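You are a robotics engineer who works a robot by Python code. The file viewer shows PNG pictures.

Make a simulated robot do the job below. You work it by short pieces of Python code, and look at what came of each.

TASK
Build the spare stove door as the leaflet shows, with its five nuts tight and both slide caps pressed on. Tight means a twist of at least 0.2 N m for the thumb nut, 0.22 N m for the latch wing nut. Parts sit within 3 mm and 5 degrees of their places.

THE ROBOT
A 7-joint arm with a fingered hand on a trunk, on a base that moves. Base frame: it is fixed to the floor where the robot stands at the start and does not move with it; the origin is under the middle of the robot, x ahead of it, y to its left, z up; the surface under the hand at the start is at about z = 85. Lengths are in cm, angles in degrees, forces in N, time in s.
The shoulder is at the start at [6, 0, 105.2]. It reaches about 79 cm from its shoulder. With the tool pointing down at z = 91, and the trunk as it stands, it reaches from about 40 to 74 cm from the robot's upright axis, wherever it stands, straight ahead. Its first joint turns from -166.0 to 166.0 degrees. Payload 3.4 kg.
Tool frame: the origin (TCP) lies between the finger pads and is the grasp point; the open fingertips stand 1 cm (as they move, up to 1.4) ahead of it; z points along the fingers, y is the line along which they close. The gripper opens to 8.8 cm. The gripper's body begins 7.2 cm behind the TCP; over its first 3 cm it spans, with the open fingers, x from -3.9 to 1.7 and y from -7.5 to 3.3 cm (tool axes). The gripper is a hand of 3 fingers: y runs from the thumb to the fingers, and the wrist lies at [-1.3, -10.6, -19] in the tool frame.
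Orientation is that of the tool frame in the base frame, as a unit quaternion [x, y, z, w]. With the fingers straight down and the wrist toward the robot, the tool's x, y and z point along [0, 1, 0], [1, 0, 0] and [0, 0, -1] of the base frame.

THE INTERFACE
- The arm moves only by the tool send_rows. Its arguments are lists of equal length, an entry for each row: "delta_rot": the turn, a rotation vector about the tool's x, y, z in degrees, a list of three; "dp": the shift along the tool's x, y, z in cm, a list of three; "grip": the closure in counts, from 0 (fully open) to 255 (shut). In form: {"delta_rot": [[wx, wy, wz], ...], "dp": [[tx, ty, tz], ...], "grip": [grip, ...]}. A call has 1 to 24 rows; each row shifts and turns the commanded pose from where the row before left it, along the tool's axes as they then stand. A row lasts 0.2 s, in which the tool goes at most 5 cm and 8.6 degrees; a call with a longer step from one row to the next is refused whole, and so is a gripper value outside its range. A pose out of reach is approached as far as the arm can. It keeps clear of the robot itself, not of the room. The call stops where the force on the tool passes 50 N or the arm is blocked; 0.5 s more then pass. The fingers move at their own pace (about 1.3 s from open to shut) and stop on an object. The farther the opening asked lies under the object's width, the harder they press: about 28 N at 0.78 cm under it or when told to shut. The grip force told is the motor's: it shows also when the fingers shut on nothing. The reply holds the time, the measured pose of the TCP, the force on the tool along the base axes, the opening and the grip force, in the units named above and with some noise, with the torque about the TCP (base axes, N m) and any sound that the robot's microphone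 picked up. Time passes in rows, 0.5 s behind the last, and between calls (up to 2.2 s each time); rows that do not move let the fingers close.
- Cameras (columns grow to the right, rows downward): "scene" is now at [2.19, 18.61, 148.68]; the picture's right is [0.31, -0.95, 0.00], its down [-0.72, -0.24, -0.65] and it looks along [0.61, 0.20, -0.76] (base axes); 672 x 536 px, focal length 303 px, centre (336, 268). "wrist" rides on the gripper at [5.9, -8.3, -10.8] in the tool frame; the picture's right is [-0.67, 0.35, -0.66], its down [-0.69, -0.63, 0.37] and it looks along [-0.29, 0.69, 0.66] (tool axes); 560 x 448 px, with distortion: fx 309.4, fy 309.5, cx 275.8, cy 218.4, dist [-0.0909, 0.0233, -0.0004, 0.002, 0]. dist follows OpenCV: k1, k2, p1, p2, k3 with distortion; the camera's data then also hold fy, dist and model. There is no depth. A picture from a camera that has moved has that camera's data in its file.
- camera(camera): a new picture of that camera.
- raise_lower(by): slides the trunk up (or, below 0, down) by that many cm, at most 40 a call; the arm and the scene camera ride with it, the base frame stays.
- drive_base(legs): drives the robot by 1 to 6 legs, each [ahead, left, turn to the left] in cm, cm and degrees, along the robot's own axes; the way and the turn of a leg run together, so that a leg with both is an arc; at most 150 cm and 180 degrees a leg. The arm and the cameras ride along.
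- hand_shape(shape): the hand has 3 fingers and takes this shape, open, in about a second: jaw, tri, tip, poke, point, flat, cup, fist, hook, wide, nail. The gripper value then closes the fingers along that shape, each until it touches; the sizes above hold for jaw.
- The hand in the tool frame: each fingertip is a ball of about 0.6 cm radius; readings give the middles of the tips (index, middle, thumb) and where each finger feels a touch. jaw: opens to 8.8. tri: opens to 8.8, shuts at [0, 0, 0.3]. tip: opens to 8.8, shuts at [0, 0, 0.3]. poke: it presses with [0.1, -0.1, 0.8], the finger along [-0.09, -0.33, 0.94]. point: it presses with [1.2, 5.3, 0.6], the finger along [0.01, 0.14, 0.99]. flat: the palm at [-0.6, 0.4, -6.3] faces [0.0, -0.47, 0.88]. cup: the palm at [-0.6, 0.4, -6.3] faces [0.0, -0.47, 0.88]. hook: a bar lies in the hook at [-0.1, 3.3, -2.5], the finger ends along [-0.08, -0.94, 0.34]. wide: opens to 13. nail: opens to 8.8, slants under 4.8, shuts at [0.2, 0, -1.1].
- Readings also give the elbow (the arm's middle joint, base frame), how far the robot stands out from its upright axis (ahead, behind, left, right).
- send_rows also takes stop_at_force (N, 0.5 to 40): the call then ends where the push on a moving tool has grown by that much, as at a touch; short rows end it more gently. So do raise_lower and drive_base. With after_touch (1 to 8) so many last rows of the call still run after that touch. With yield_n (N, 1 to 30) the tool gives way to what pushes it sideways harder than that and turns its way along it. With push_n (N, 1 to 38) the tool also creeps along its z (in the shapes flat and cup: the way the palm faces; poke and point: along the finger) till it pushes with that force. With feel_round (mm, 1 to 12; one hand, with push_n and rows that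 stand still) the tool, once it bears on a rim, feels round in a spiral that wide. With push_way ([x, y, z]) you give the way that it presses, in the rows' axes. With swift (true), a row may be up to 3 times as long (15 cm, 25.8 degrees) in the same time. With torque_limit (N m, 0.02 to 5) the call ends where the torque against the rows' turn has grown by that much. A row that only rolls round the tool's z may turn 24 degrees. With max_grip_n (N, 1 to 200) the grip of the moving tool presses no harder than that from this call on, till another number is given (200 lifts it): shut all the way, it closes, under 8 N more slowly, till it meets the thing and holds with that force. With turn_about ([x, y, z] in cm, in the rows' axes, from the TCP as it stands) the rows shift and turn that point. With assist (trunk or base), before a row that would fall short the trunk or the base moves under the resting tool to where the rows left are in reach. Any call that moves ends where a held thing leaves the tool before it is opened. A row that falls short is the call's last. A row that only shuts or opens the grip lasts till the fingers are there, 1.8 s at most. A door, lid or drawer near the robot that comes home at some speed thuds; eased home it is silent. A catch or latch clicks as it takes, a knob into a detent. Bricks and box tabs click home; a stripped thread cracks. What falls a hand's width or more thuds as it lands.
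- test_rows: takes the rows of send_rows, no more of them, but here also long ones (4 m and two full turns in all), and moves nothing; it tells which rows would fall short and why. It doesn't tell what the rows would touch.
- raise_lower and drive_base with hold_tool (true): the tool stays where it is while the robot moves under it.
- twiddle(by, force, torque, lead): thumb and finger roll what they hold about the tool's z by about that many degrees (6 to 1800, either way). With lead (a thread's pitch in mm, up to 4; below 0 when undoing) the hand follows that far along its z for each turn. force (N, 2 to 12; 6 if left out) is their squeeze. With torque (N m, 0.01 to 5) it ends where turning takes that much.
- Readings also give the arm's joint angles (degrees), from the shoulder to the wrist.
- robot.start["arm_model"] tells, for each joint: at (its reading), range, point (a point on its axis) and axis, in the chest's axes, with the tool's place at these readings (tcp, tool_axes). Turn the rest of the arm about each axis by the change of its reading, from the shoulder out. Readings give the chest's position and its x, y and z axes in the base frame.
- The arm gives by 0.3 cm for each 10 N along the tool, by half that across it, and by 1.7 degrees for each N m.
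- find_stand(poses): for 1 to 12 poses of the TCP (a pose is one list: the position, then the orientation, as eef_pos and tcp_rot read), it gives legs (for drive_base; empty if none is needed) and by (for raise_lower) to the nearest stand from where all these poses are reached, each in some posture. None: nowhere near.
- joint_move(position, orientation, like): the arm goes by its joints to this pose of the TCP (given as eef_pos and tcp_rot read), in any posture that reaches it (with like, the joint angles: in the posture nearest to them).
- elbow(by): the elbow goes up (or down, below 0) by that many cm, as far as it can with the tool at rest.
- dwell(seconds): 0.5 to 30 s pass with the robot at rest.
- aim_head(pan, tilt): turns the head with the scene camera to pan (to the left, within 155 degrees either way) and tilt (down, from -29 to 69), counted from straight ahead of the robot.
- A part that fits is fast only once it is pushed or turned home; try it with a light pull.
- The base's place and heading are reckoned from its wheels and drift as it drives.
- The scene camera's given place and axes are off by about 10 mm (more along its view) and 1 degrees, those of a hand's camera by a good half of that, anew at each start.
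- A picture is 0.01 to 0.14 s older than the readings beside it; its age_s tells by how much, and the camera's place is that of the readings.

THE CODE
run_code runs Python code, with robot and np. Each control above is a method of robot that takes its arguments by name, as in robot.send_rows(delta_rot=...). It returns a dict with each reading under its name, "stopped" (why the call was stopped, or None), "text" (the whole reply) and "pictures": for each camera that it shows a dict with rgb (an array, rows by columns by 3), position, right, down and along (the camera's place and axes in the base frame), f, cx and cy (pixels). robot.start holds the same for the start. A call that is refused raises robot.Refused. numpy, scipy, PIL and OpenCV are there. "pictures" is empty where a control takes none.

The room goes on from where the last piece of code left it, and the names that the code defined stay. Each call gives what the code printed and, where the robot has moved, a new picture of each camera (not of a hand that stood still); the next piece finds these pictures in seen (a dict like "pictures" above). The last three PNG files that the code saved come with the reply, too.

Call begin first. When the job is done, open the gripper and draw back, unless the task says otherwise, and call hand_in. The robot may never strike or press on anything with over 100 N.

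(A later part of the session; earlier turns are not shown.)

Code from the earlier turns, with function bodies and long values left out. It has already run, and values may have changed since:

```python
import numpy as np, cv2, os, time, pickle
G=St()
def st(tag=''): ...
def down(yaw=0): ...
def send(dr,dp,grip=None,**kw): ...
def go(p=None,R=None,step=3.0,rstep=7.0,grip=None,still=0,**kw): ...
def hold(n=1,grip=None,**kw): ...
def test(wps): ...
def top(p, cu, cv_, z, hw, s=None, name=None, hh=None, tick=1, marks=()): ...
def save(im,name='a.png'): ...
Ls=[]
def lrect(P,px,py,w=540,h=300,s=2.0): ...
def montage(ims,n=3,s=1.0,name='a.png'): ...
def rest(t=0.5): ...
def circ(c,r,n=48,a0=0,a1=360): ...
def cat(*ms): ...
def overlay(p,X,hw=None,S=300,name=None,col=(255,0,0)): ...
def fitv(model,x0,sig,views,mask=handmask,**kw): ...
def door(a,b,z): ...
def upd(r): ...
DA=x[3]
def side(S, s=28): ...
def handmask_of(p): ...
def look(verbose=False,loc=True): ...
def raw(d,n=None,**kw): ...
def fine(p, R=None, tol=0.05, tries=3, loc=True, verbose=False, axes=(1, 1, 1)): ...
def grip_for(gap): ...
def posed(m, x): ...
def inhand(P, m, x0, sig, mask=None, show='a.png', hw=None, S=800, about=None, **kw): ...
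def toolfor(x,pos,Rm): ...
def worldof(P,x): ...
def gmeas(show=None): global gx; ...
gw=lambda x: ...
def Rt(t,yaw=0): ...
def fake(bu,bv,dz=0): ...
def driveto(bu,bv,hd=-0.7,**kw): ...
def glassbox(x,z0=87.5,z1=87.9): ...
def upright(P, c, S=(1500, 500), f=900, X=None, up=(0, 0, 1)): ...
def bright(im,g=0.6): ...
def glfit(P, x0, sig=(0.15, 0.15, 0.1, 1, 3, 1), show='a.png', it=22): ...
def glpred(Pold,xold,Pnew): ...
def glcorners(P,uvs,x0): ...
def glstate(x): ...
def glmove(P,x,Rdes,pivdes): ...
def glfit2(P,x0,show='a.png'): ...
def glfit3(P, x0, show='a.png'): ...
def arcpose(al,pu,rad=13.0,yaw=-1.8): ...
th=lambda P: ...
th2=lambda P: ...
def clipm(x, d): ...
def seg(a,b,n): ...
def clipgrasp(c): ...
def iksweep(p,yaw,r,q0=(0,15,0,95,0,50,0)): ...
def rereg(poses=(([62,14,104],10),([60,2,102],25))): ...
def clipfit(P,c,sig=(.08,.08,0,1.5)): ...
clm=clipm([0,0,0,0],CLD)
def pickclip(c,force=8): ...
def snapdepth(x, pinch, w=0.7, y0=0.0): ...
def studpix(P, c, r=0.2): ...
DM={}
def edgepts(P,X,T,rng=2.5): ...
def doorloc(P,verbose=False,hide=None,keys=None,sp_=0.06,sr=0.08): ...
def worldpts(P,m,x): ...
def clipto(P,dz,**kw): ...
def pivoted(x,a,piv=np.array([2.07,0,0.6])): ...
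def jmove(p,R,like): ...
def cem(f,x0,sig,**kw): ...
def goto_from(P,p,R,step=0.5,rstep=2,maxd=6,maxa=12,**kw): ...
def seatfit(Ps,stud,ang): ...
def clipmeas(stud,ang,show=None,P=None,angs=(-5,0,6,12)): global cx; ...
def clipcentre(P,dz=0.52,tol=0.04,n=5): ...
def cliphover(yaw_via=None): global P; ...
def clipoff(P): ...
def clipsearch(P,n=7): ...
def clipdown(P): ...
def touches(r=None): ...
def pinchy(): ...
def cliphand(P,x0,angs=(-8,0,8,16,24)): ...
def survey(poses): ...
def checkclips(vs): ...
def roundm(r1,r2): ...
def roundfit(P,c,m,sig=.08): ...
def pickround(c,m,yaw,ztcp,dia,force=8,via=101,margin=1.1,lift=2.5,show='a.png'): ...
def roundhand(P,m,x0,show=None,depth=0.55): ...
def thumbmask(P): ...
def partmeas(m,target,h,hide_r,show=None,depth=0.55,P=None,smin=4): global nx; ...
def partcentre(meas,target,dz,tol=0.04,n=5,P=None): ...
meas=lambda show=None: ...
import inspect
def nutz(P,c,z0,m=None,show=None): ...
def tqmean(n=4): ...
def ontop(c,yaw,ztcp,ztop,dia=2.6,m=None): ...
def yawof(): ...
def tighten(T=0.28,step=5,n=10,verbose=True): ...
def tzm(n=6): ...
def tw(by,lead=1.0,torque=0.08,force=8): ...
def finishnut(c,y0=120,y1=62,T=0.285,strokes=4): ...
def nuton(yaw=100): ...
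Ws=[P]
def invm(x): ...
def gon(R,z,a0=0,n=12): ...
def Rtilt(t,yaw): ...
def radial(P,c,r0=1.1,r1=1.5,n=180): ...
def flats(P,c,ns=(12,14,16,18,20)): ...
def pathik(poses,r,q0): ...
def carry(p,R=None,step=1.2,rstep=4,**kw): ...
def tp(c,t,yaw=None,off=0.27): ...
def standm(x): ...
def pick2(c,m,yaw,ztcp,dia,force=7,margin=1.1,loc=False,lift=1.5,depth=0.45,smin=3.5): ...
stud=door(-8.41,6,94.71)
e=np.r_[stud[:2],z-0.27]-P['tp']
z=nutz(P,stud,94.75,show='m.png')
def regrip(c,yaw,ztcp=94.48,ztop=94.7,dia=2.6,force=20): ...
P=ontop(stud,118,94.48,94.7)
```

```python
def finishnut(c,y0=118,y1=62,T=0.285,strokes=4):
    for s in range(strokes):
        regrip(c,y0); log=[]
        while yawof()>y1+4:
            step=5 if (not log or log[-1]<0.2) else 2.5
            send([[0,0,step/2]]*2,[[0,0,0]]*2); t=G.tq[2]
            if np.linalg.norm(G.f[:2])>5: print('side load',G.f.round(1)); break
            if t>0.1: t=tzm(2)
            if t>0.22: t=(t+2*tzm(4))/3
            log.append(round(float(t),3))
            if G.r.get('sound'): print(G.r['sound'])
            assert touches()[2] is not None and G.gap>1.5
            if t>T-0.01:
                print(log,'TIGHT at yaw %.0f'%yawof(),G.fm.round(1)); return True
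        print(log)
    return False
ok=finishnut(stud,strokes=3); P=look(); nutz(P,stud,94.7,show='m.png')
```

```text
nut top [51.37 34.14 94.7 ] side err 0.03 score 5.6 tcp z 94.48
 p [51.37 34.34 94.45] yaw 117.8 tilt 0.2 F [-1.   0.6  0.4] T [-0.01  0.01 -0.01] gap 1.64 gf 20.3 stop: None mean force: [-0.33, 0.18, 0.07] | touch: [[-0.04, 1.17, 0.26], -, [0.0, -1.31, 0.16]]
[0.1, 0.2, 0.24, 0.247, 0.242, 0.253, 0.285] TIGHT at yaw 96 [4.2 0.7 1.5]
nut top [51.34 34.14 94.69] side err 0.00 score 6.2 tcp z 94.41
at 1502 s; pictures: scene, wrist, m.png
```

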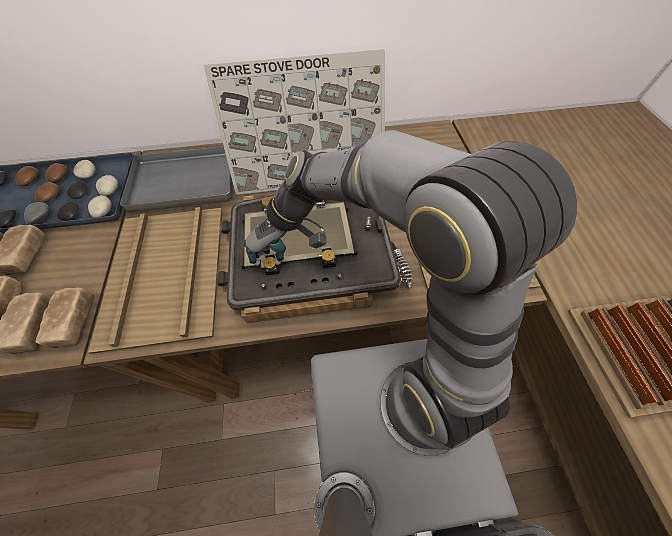

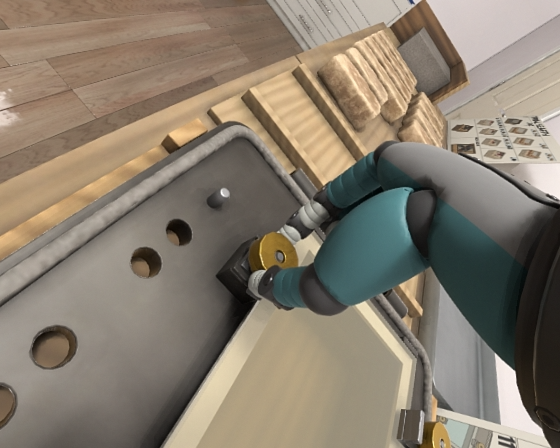

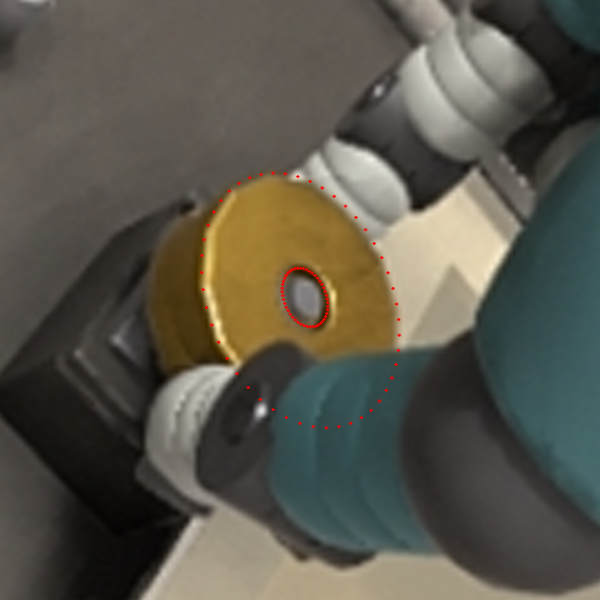

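```python
hold(2,grip=grip_for(3.7)); raw([0,0,7],n=5,stop_at_force=5); st()
vs=survey([([60,30,103],90),([64,26,103],40),([68,24,103],10),([62,16,103],40)])
tabm=None
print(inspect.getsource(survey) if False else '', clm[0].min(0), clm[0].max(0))
montage([top(p,60,28,94.35,13,35,None) for p in vs[:2]],2,1,'m.png')
```

```text
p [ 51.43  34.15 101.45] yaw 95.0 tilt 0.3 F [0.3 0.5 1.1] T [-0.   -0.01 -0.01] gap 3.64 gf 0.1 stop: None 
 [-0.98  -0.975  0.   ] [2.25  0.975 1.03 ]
at 1516 s; pictures: scene, wrist, m.png
```

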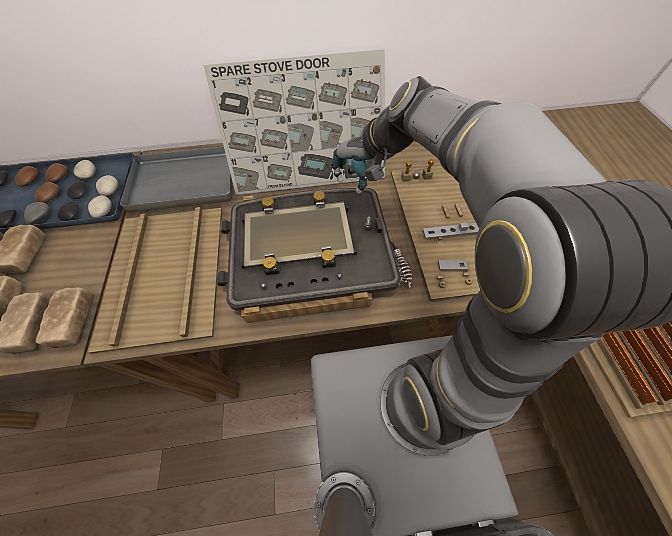

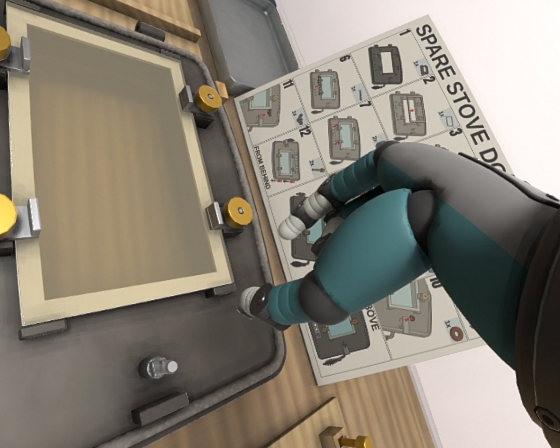

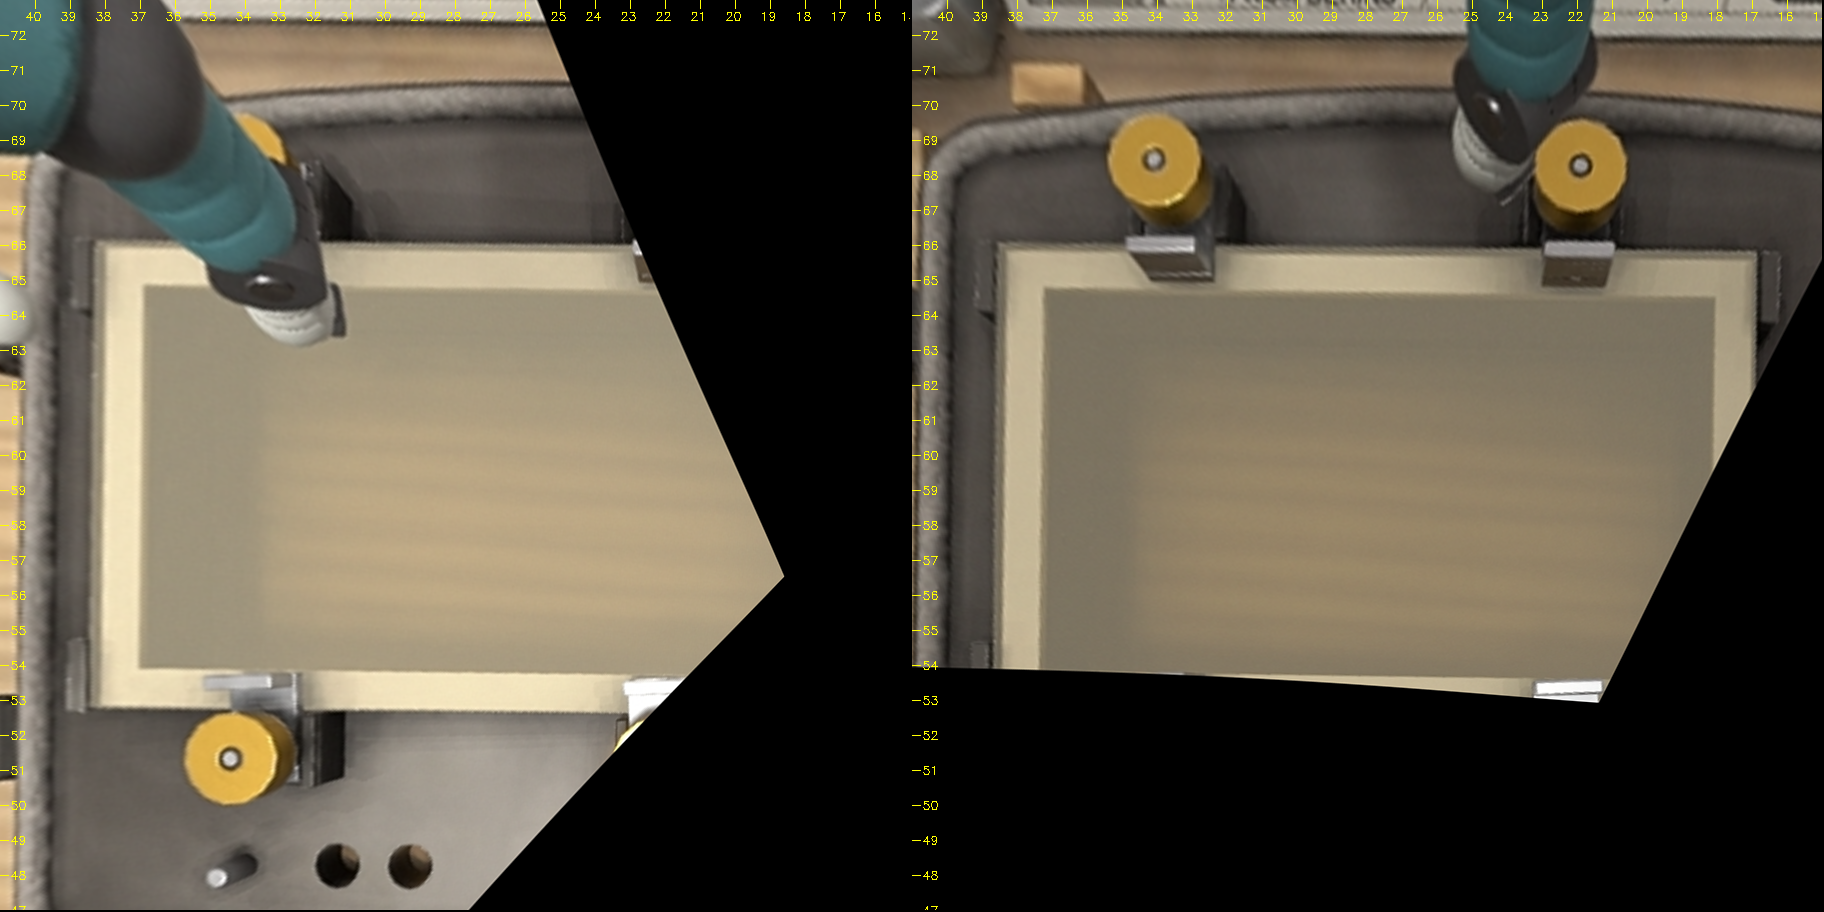

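```python
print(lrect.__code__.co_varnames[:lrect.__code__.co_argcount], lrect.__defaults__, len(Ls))
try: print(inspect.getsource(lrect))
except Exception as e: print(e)
Ss=survey([([66,-9,101],10),([63,-14,101],-10),([62,-4,100],50)])
montage([top(p,58.5,-12.2,87.4,11.5,28,None) for p in Ss],3,1,'m.png')
```

```text
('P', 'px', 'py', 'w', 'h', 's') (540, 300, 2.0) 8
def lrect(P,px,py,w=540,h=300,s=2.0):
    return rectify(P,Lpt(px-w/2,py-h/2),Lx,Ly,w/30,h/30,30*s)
at 1523 s; pictures: scene, wrist, m.png
```

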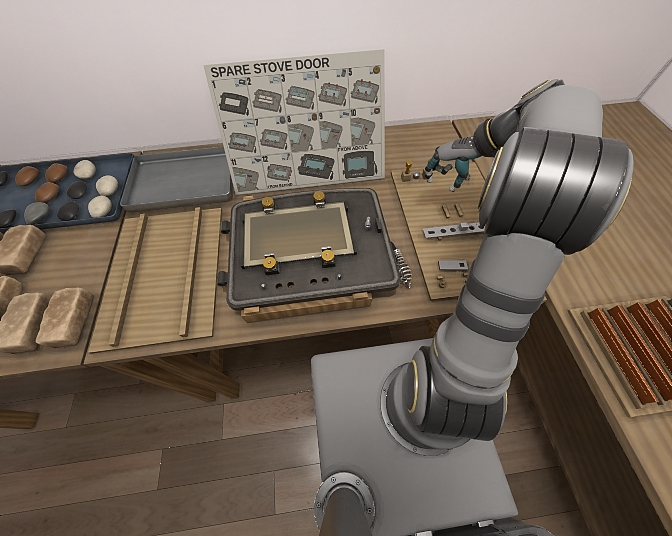

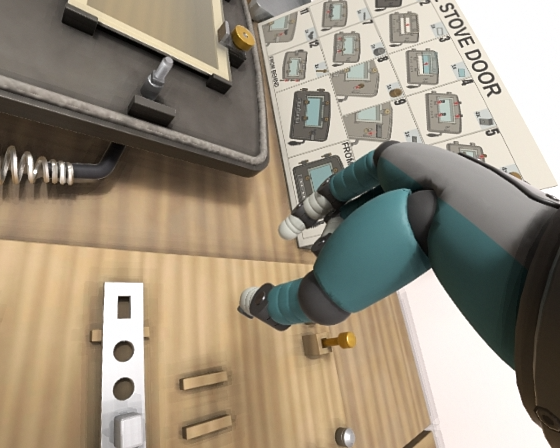

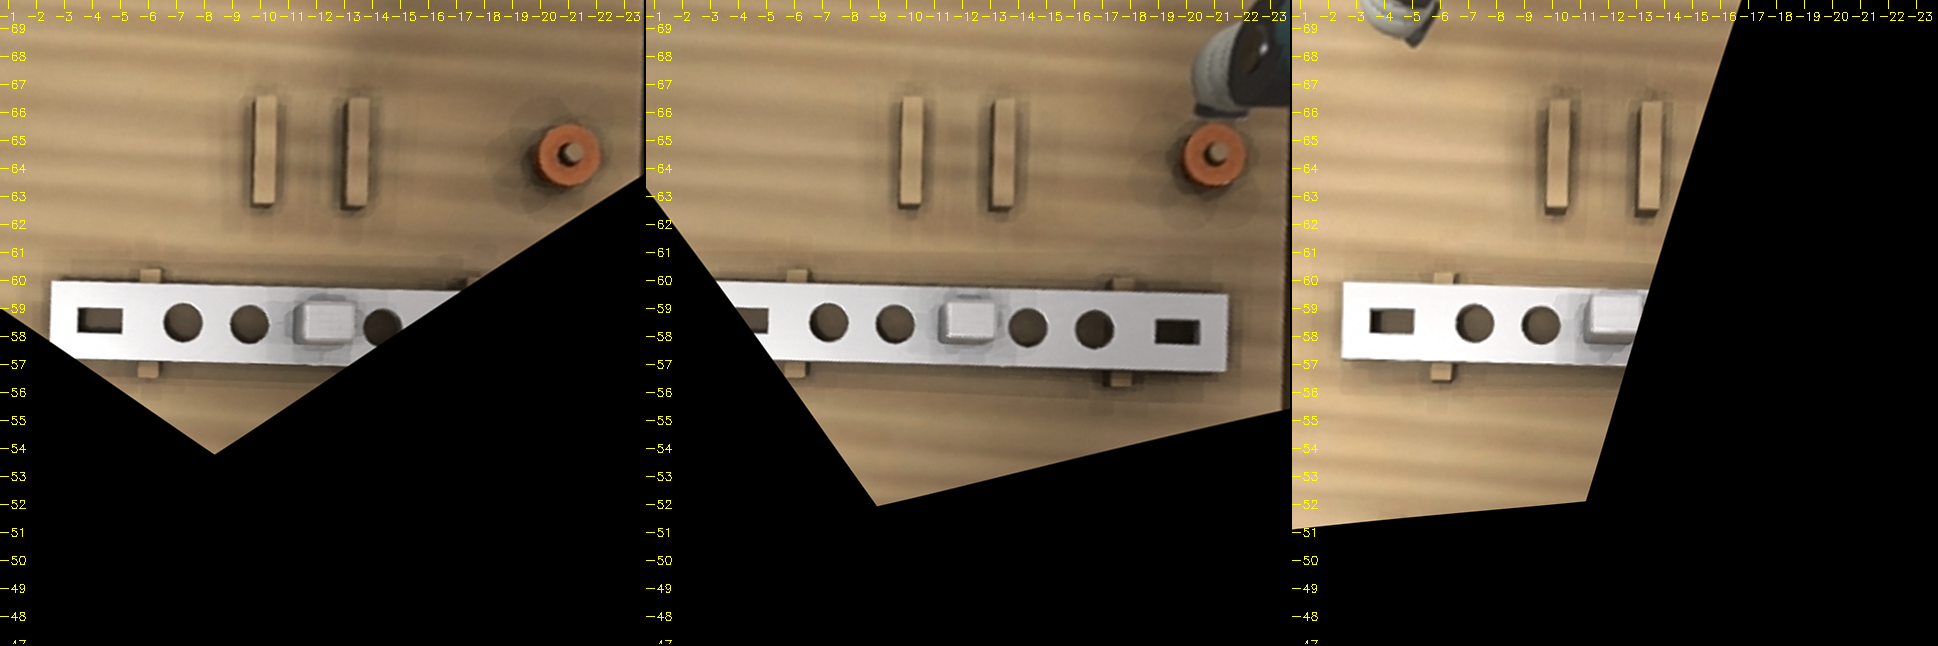

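```python
def rectn(cx,cy,hx,hy,z,nx_=6,ny_=6):
    V=np.array([[cx-hx,cy-hy,z],[cx+hx,cy-hy,z],[cx+hx,cy+hy,z],[cx-hx,cy+hy,z],[cx-hx,cy-hy,z]])
    return cat(*[seg(V[i],V[i+1],nx_ if i%2==0 else ny_) for i in range(4)])
def slidem(W=1.42,L=9.65,r=0.7,sw=0.47,sl=0.82,sc=7.8):
    return cat(rectn(0,0,W,L,0,10,40),*[circ([0,y,0],r,20) for y in(-4.8,-2.4,2.4,4.8)],*[rectn(0,y,sw,sl,0,5,8) for y in(-sc,sc)])
def f_(x): return posed(slidem(*x[4:]),np.r_[x[:3],0,0,x[3]])
xsl,s=fitv(f_,[58.4,-11.95,87.2,-1.5,1.42,9.65,.7,.47,.82,7.8],[.08,.08,.1,.4,.03,.05,.02,.03,.03,.04],Ss,it=18,n=80); print(xsl.round(2),s)
slm=slidem(*xsl[4:])
def k_(x): return posed(rectn(0,0,x[1],x[2],x[0],8,8),np.r_[xsl[:3],0,0,xsl[3]])
for h in (1.0,1.4,1.8):
    xk,s=fitv(k_,[h,.7,.8],[.12,.05,.05],Ss+Ws,it=12,n=50); print(xk,s)
montage([overlay(p,np.vstack([f_(xsl)[0],k_(xk)[0]]),S=650,hw=130) for p in (Ss[0],Ss[1],Ws[0])],3,1,'m.png')
save(np.hstack([bright(lrect(Ls[0],300,480,600,320,1.5))]),'a.png') if False else None
```

```text
[ 58.37 -12.02  87.21  -1.49   1.39   9.56   0.7    0.45   0.79   7.77] 9.51599099766414
[1.386 0.591 0.811] 5.835427500220963
[1.468 0.595 0.816] 5.88364034557693
[1.469 0.596 0.815] 5.892286805114792
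at 1523 s; pictures: m.png
```

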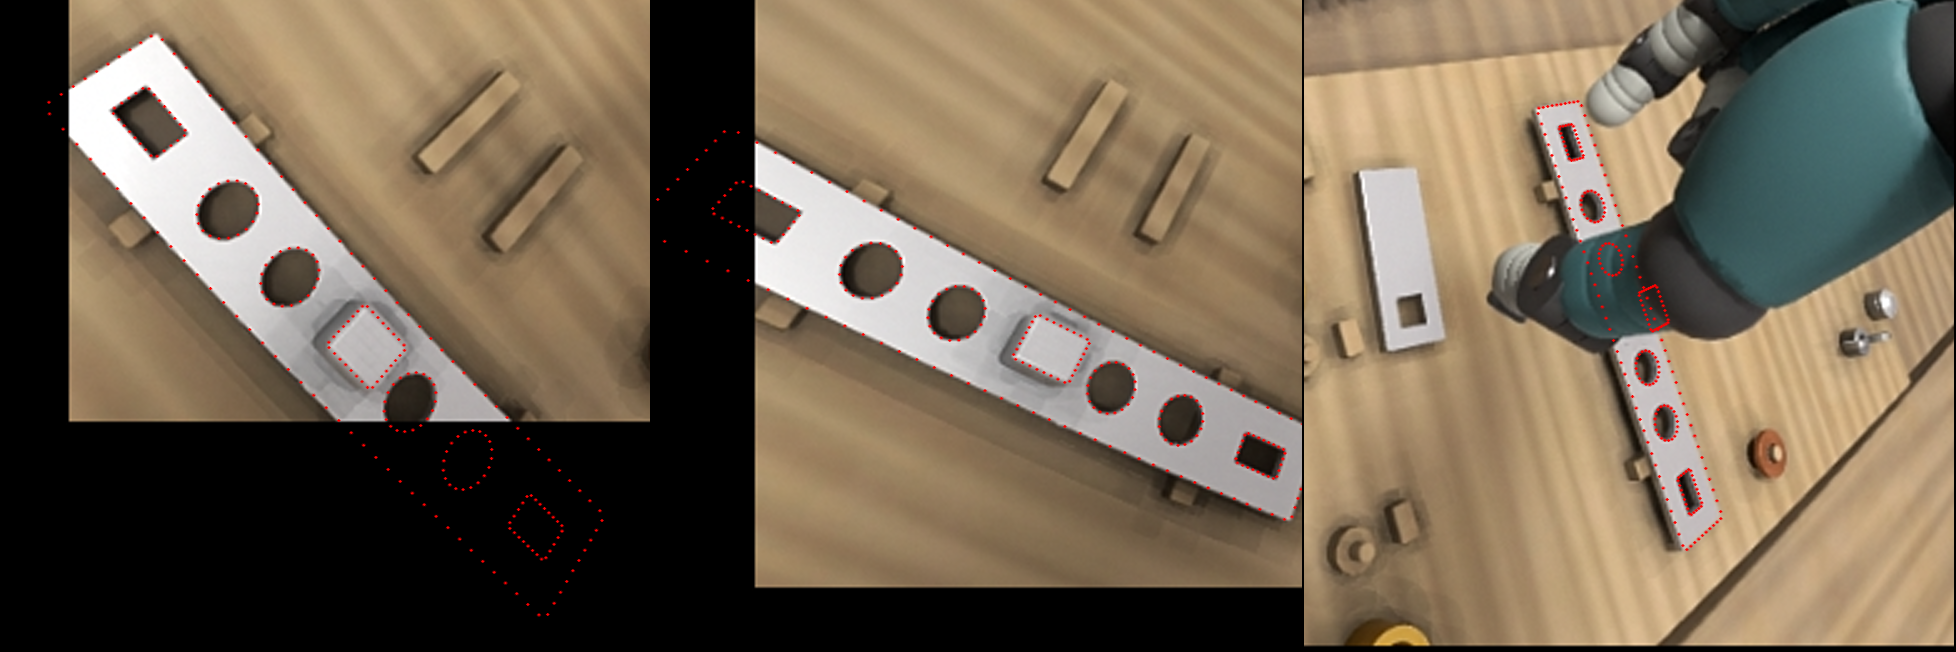

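```python
go([62,0,104],down(20),step=4)
driveto(8,9.6); vs=rereg(); 
upd(robot.hand_shape(shape='jaw')); hold(2,grip=grip_for(3.0)); st(); print(G.tips)
sp=door(-12.4,0,91.8); print(sp)
R=down(xsl[3]); cK=xsl[:3]+R[:,0]*0.15
print(test([(cK+[0,0,8],R),(cK+[0,0,1],R),(cK+[0,0,12],R),(sp+[0,0,7],down(DA)),(sp+[0,0,1],down(DA))]))
go(cK+[0,0,6],R,step=3); rest(); P=look(); 
x2,s=fitv(lambda x:posed(slm,np.r_[x[:2],87.21,0,0,x[2]]),xsl[[0,1,3]],[.06,.06,.3],[P],it=10,n=40); print(x2,s,G.q)
save(overlay(P,posed(slm,np.r_[x2[:2],87.21,0,0,x2[2]])[0],S=900,hw=220),'m.png')
```

```text
base [ 7.933  9.811 -0.671] None 
register [ 0.036  0.104 -0.002  0.027] n [312, 260] median px 0.30
 p [ 60.15   2.25 102.24] yaw 24.9 tilt 0.3 F [-0.  -0.1 -0.2] T [ 0.01  0.03 -0.01] gap 2.9 gf 0.0 stop: None mean force: [-0.17, -0.03, 0.04]
[[ 0.44  1.97  0.36]
 [-0.97  2.13  0.27]
 [-0.04 -2.06  0.21]]
[47.269 28.196 91.8  ]
every row is in reach
fingertips at the last pose, as now bent (base frame): [[34.8, 44.6, 92.4], [35.4, 43.3, 92.4], [31.1, 42.6, 92.4]]
[ 58.385 -12.037  -1.541] 8.196483976794775 [ 20.6  23.6 -15.3 103.2  52.   31.8 -72.5]
at 1535 s; pictures: scene, wrist, m.png
```

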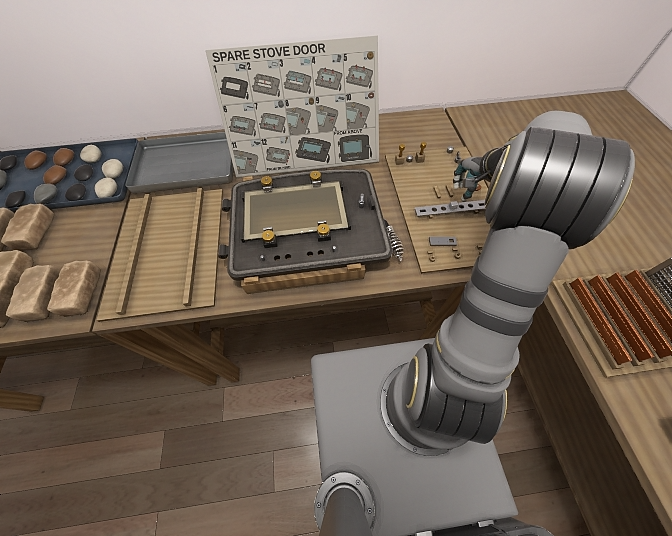

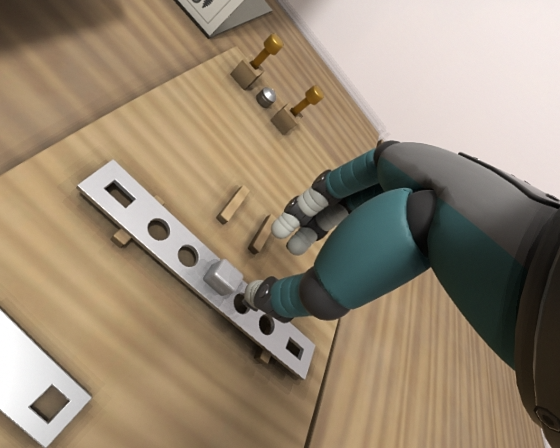

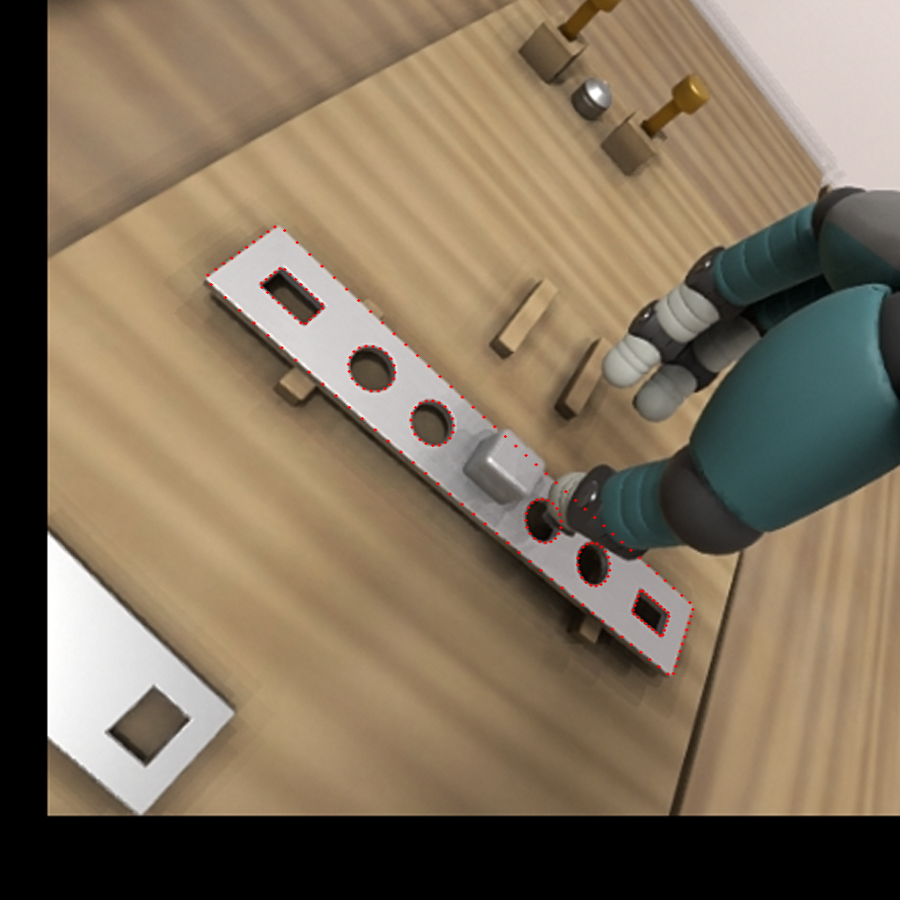

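```python
R=down(x2[2]); pK=np.r_[x2[:2],88.3]+R[:,0]*0.24
goto_from(P,pK+[0,0,1.5],R,step=1,stop_at_force=3); rest(); P=look()
x2,s=fitv(lambda x:posed(slm,np.r_[x[:2],87.21,0,0,x[2]]),x2,[.04,.04,.2],[P],it=10,n=40); print(x2,s)
pK=np.r_[x2[:2],88.3]+R[:,0]*0.24
goto_from(P,pK,R,step=0.4,stop_at_force=2); st(); rest(); P=look(); print(pK-P['tp'])
hold(1,grip=grip_for(2.0),max_grip_n=14); hold(2,grip=255,max_grip_n=14); rest(); st()
raw([0,0,1.5],n=8); rest(); st(); P=look(loc=False)
Q=dict(P); sx,s=inhand(Q,slm,[0,-0.24,-1.09,0,0,0],[.06,.06,.06,1,1,1],hw=200,S=900,it=14,show='m.png'); print(sx,s)
```

```text
[ 58.37  -12.038  -1.479] 7.608254308115704
 p [ 58.31 -11.75  88.31] yaw -1.3 tilt 0.5 F [ 0.5 -0.2 -0.8] T [-0.01  0.01  0.02] gap 2.91 gf 0.1 stop: None 
[ 0.074  0.017 -0.018]
 p [ 58.31 -11.74  88.28] yaw -1.3 tilt 0.5 F [-0.5  1.   0.4] T [-0.02  0.02 -0.01] gap 0.86 gf 13.9 stop: None mean force: [0.07, -0.05, 0.44] | touch: [[0.54, 0.66, 0.28], [-1.0, 0.59, 0.32], [0.03, -0.78, 0.27]]
 p [ 58.29 -11.67  89.86] yaw -1.3 tilt 0.5 F [-0.5 -0.6 -1.9] T [-0.01  0.01  0.02] gap 0.89 gf 14.5 stop: None mean force: [0.07, -0.3, -1.25] | touch: [[0.52, 0.62, 0.27], [-1.01, 0.59, 0.3], [0.01, -0.85, 0.19]]
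[-0.135 -0.245 -1.126 -0.38   1.799 -0.647] 7.47995193186979
at 1544 s; pictures: scene, wrist, m.png
```

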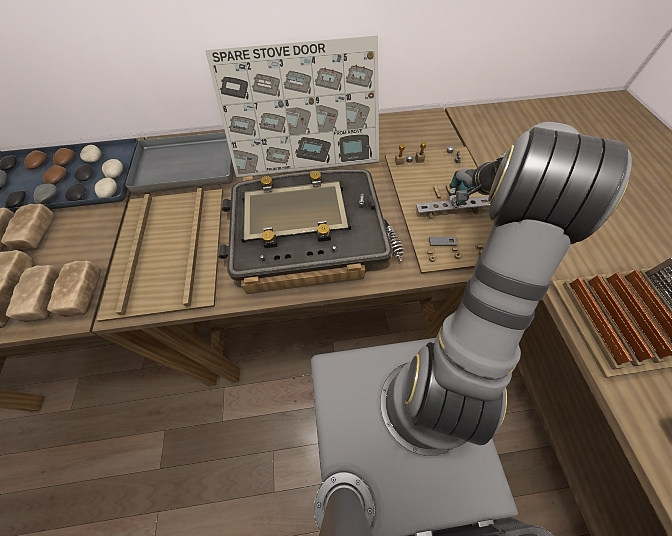

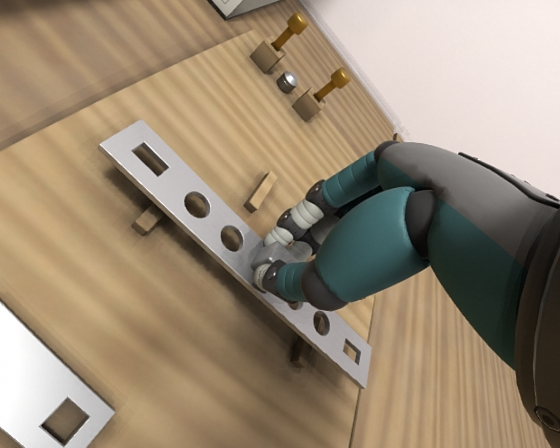

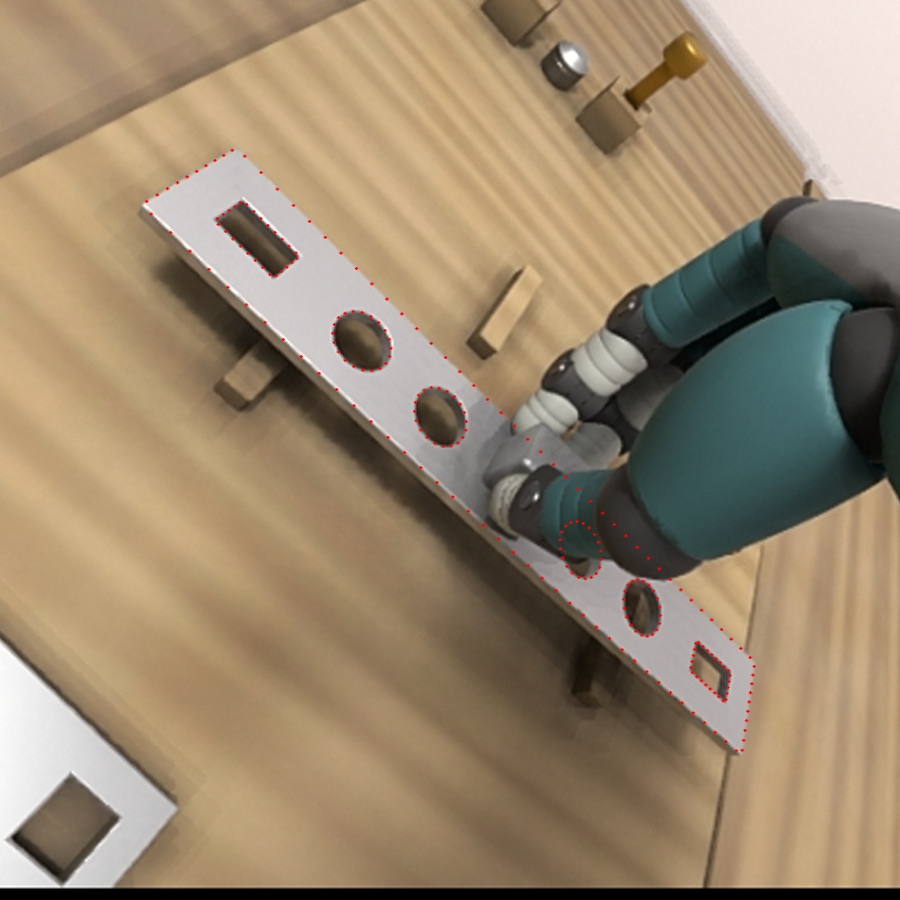

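```python
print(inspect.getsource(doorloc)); print({k:(type(v),v[0].shape) for k,v in DM.items()}, DM['pegs'][0][:2])
carry([58,-12,98.5],down(-1),step=1.5); carry([50,8,98.5],down(-1),step=1.8); carry([sp[0],sp[1]+0.24,98.5],down(DA),step=1.8); st(); print(G.q)
carry([sp[0],sp[1]+0.24,96],down(DA),step=0.8,stop_at_force=3)
rest(); P=look(loc=False)
sx,s=inhand(dict(P),slm,sx,[.04,.04,.04,.7,.7,.7],hw=200,S=900,it=14,show=None); print(sx,s)
save(overlay(P,np.vstack([worldpts(P,slm,sx)]+[v[0] for v in DM.values()]),S=1000,hw=260),'m.png')
```

```text
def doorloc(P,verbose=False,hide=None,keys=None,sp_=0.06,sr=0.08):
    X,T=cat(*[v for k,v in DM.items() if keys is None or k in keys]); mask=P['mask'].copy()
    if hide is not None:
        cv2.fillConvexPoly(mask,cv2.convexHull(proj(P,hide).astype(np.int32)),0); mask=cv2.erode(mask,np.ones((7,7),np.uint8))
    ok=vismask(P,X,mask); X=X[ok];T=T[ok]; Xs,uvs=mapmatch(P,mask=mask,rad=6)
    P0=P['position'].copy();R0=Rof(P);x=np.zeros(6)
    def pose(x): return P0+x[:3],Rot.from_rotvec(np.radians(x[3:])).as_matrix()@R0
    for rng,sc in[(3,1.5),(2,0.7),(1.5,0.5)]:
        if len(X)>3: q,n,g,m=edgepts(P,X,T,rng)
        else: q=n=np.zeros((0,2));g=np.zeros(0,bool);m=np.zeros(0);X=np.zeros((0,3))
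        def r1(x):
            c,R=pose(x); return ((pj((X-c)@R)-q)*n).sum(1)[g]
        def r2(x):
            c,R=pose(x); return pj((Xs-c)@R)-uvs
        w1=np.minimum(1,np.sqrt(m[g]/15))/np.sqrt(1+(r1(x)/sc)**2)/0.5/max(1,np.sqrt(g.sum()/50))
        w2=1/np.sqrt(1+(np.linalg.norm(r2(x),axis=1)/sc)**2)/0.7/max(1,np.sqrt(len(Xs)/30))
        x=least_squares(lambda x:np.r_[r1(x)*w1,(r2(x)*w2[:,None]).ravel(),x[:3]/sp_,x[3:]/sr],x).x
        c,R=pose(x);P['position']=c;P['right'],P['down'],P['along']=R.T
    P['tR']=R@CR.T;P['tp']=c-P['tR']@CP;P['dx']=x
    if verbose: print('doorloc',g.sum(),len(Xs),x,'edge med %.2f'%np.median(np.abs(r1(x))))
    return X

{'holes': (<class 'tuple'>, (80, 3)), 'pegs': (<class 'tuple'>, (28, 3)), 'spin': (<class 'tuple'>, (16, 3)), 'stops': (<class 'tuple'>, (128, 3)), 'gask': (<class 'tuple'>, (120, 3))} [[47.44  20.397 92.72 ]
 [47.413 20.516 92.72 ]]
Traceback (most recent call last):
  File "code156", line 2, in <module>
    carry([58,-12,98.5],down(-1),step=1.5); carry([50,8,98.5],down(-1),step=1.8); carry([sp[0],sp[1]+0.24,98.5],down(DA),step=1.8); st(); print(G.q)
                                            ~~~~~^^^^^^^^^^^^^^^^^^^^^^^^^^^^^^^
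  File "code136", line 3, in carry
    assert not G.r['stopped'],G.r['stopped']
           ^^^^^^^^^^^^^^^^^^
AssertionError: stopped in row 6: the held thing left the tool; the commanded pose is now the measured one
at 1547 s; pictures: scene, wrist
```

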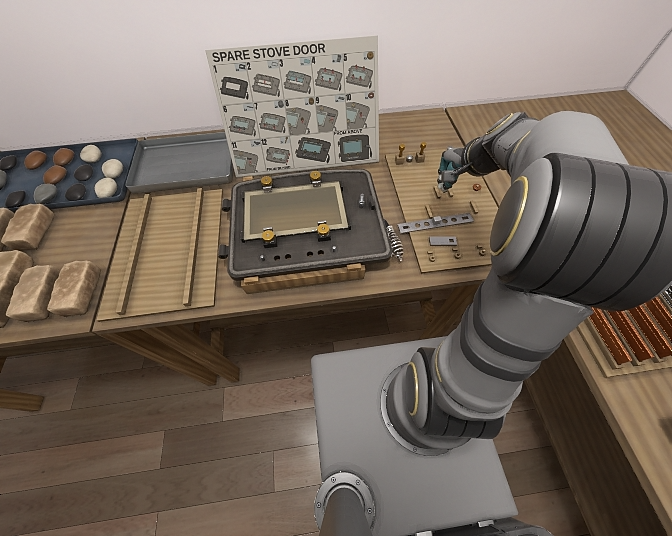

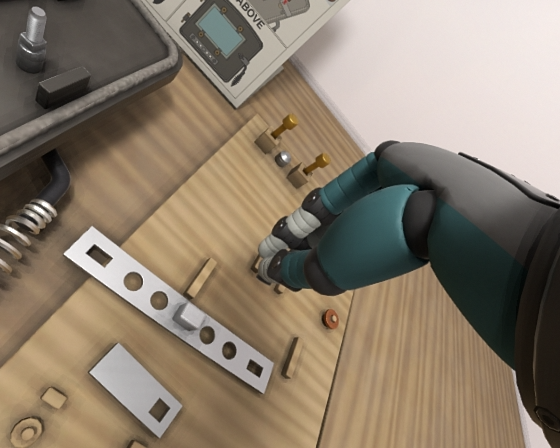

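```python
print(G.log[-4:]); print(G.r['text'])
hold(1,grip=grip_for(3.0))
S2=survey([([62,-4,101],0),([60,-6,99],20),([56,-12,99],-10)])
montage([top(p,54,-8,86.6,13,25,None) for p in S2],3,1,'m.png')
```

```text
[(1543.3, array([ 58.287, -11.654,  89.86 ]), array([ 0.484,  0.126, -1.7  ]), None), (1543.8, array([ 58.292, -11.667,  89.86 ]), array([-0.45 , -0.572, -1.9  ]), None), (1545.4, array([ 57.957, -12.037,  98.36 ]), array([-0.202,  0.299, -1.8  ]), None), (1546.9, array([55.331, -5.072, 98.47 ]), array([0.173, 0.686, 0.   ]), 'stopped in row 6: the held thing left the tool; the commanded pose is now the measured one')]
clock: 1546.9
eef_pos: [53.45, 15.72, 98.47]
tcp_rot: [0.564, 0.826, 0.002, 0.0]
ft_force: [-0.1, 0.7, 0.0]
torque: [0.01, 0.0, 0.0]
finger_gap: 0.01
finger_force: 9.9
shape: jaw
fingertips: [[0.49, 0.36, 0.32], [-0.89, 0.25, 0.35], [0.02, -0.62, 0.22]]
joint angles: [11.5, 6.2, -16.3, 115.3, 37.6, 30.0, -55.2]
elbow: [16.06, 14.09, 130.61]
joints allow a turn about the tool's z of: [10.0, -130.0]
trunk travel left (down, up): [-52.4, 6.6]
robot x, y, heading: [3.95, 11.64, 21.6]
stands out: [51.1, 26.4, 26.4, 27.5]
chest position: [4.31, 11.74, 105.07]
chest axes: [[0.9305, 0.3663, 0.0003], [-0.3663, 0.9305, -0.0002], [-0.0004, 0.0001, 1.0]]
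head pan, tilt: [-8.0, 58.0]
heard: thud
stopped in row 6: the held thing left the tool; the commanded pose is now the measured one
at 1554 s; pictures: scene, wrist, m.png
```

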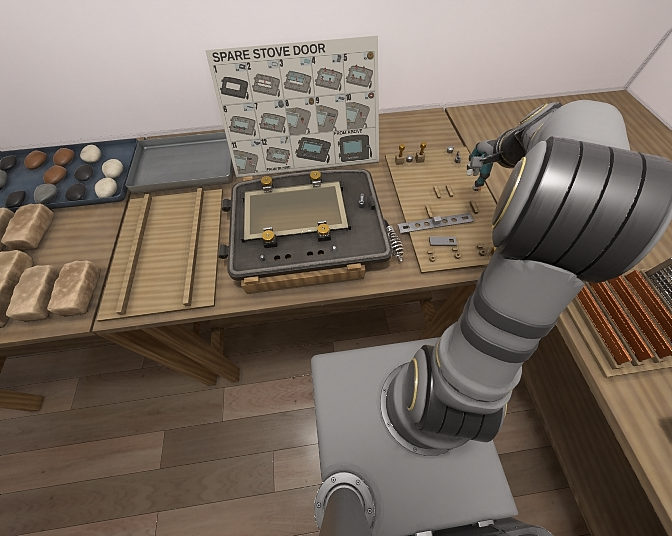

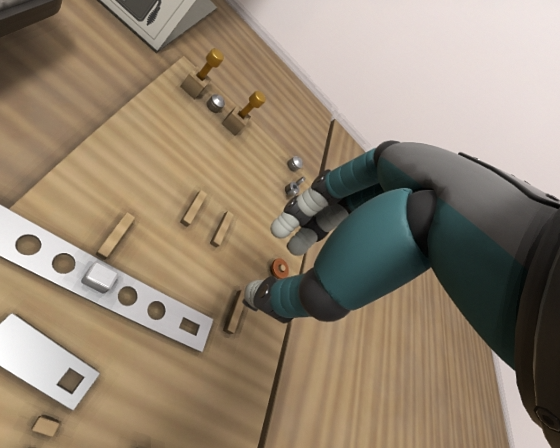

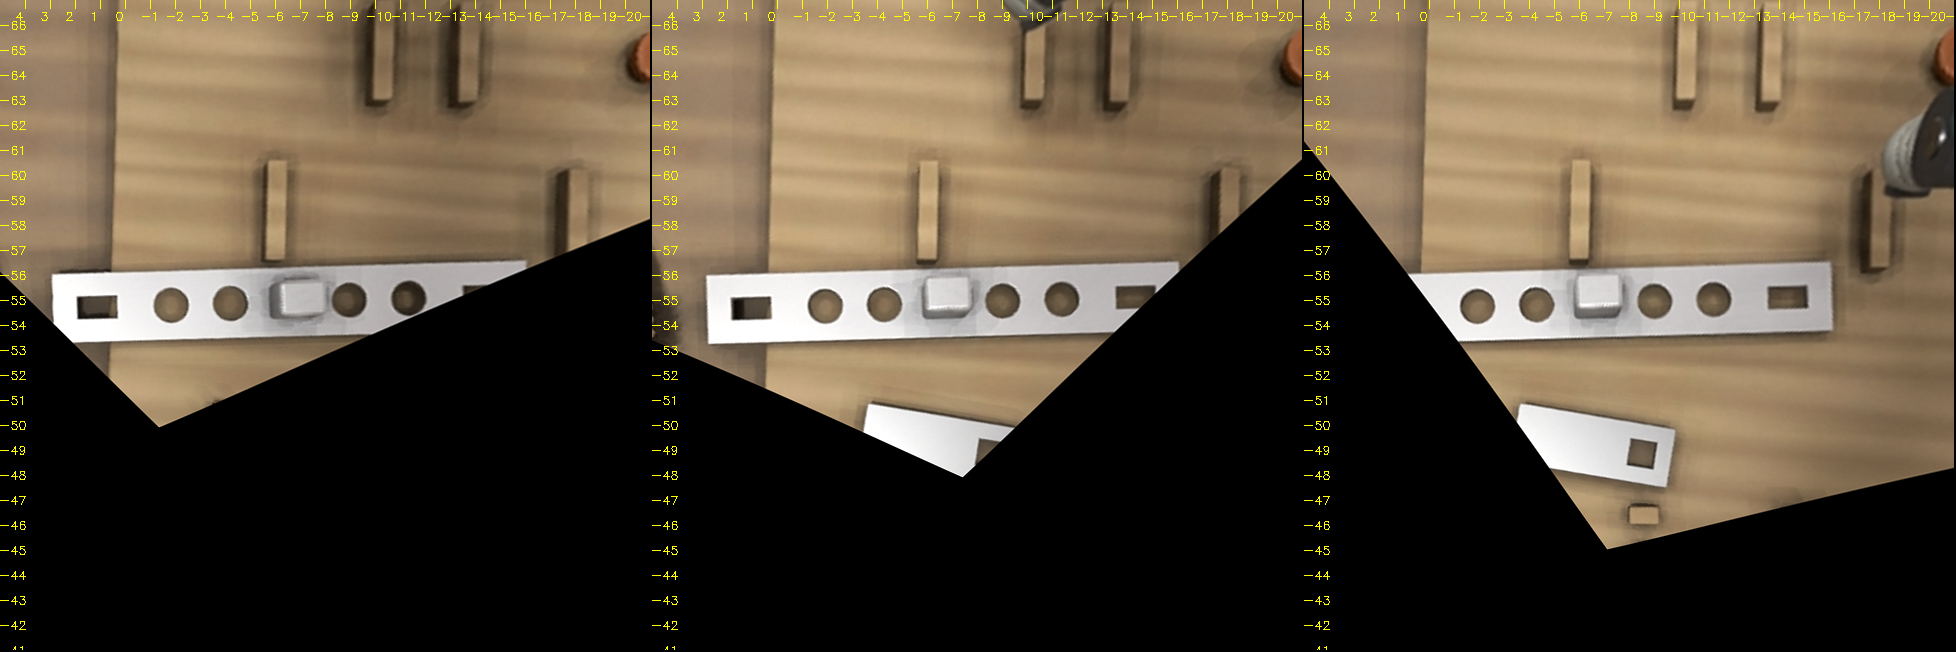

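```python
xs2,s=fitv(lambda x:posed(slm,np.r_[x[:3],0,0,x[3]]),[54.95,-6.55,86.4,1.7],[.08,.08,.08,.4],S2,it=12,n=50); print(xs2,s)
for sh in ('tri','jaw'):
    upd(robot.hand_shape(shape=sh))
    for g in (2.5,0.9):
        hold(2,grip=grip_for(g)); print(sh,G.gap,G.tips.tolist())
hold(1,grip=grip_for(3))
print([k for k in G.r.keys()])
```

```text
[54.955 -6.687 86.339  1.653] 9.180642884180894
tri 2.48 [[0.67, 1.78, 0.32], [-0.69, 1.86, 0.34], [-0.04, -1.79, 0.21]]
tri 0.64 [[0.79, 0.98, 0.43], [-0.69, 1.0, 0.4], [0.01, -1.08, 0.29]]
jaw 2.44 [[0.51, 1.69, 0.32], [-0.88, 1.79, 0.37], [0.03, -1.65, 0.24]]
jaw 0.92 [[0.52, 1.0, 0.29], [-0.92, 0.98, 0.31], [0.03, -1.11, 0.32]]
['stopped', 'text', 'clock', 'eef_pos', 'tcp_rot', 'ft_force', 'mean force', 'torque', 'finger_gap', 'finger_force', 'shape', 'fingertips', 'joint angles', 'elbow', "joints allow a turn about the tool's z of", 'trunk travel left (down, up)', 'robot x, y, heading', 'stands out', 'chest position', 'chest axes', 'head pan, tilt', 'pictures']
at 1563 s; pictures: scene, wrist
```

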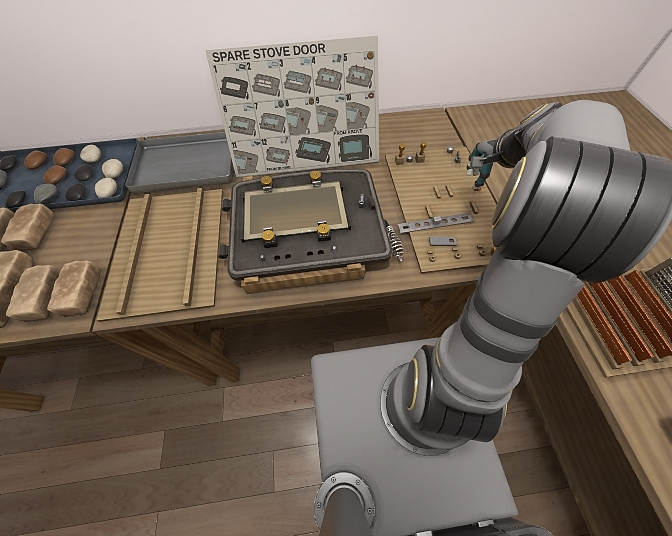

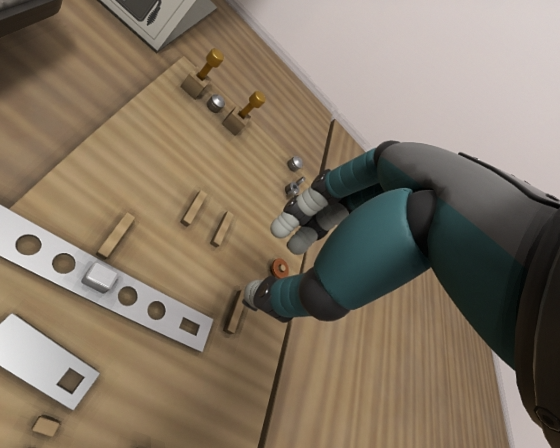

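```python
upd(robot.hand_shape(shape='tip')); hold(1,grip=grip_for(3.0))
def slfit(P,x,z=86.34,sig=.05):
    x,s=fitv(lambda x:posed(slm,np.r_[x[:2],z,0,0,x[2]]),x,[sig,sig,sig*5],[P],it=10,n=40); print('slide',x.round(2),round(s,1)); assert s>4; return x
x2=xs2[[0,1,3]]; R=down(90+x2[2])
go(np.r_[x2[:2],94],R,step=2); go(np.r_[x2[:2],89.3],R,step=1.5,stop_at_force=3); rest(); P=look(); x2=slfit(P,x2); print(G.q)
goto_from(P,np.r_[x2[:2],87.42],R,step=0.5,stop_at_force=2); rest(); P=look(); x2=slfit(P,x2,sig=.03); e=np.r_[x2[:2],87.42]-P['tp']; print(e); assert np.abs(e).max()<0.4
if np.abs(e).max()>0.08: raw(e,n=1)
hold(1,grip=grip_for(2.4),max_grip_n=7); hold(2,grip=255,max_grip_n=7); rest(); st()
raw([0,0,0.4],n=4); rest(); st(); P=look(loc=False)
sx,s=inhand(dict(P),slm,[0,0,-1.08,0,0,-90],[.06,.06,.06,1,1,1],hw=200,S=900,it=14,show='m.png'); print(sx,s)
```

```text
slide [54.95 -6.69  1.66] 9.1
[  30.5   46.9   -2.1   72.2   31.3   85.3 -134.1]
slide [54.94 -6.67  1.65] 9.1
[-0.044  0.081  0.024]
 p [55.21 -6.5  87.33] yaw 91.6 tilt 0.2 F [ 0.3 -0.3  0.3] T [-0.02  0.01 -0.01] gap 1.38 gf 6.9 stop: None mean force: [0.01, 0.21, 0.31] | touch: [[-0.01, 0.94, 0.26], -, [0.02, -1.01, 0.23]]
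 p [55.13 -6.64 87.61] yaw 91.6 tilt 0.2 F [-0.1  1.2 -2. ] T [0.01 0.01 0.02] gap 1.37 gf 7.3 stop: None mean force: [-0.05, 0.01, -1.97] | touch: [[-0.07, 0.9, 0.29], -, [-0.02, -0.94, 0.24]]
[ -0.044   0.06   -1.014   0.085  -0.743 -89.952] 9.417144323902455
at 1579 s; pictures: scene, wrist, m.png
```

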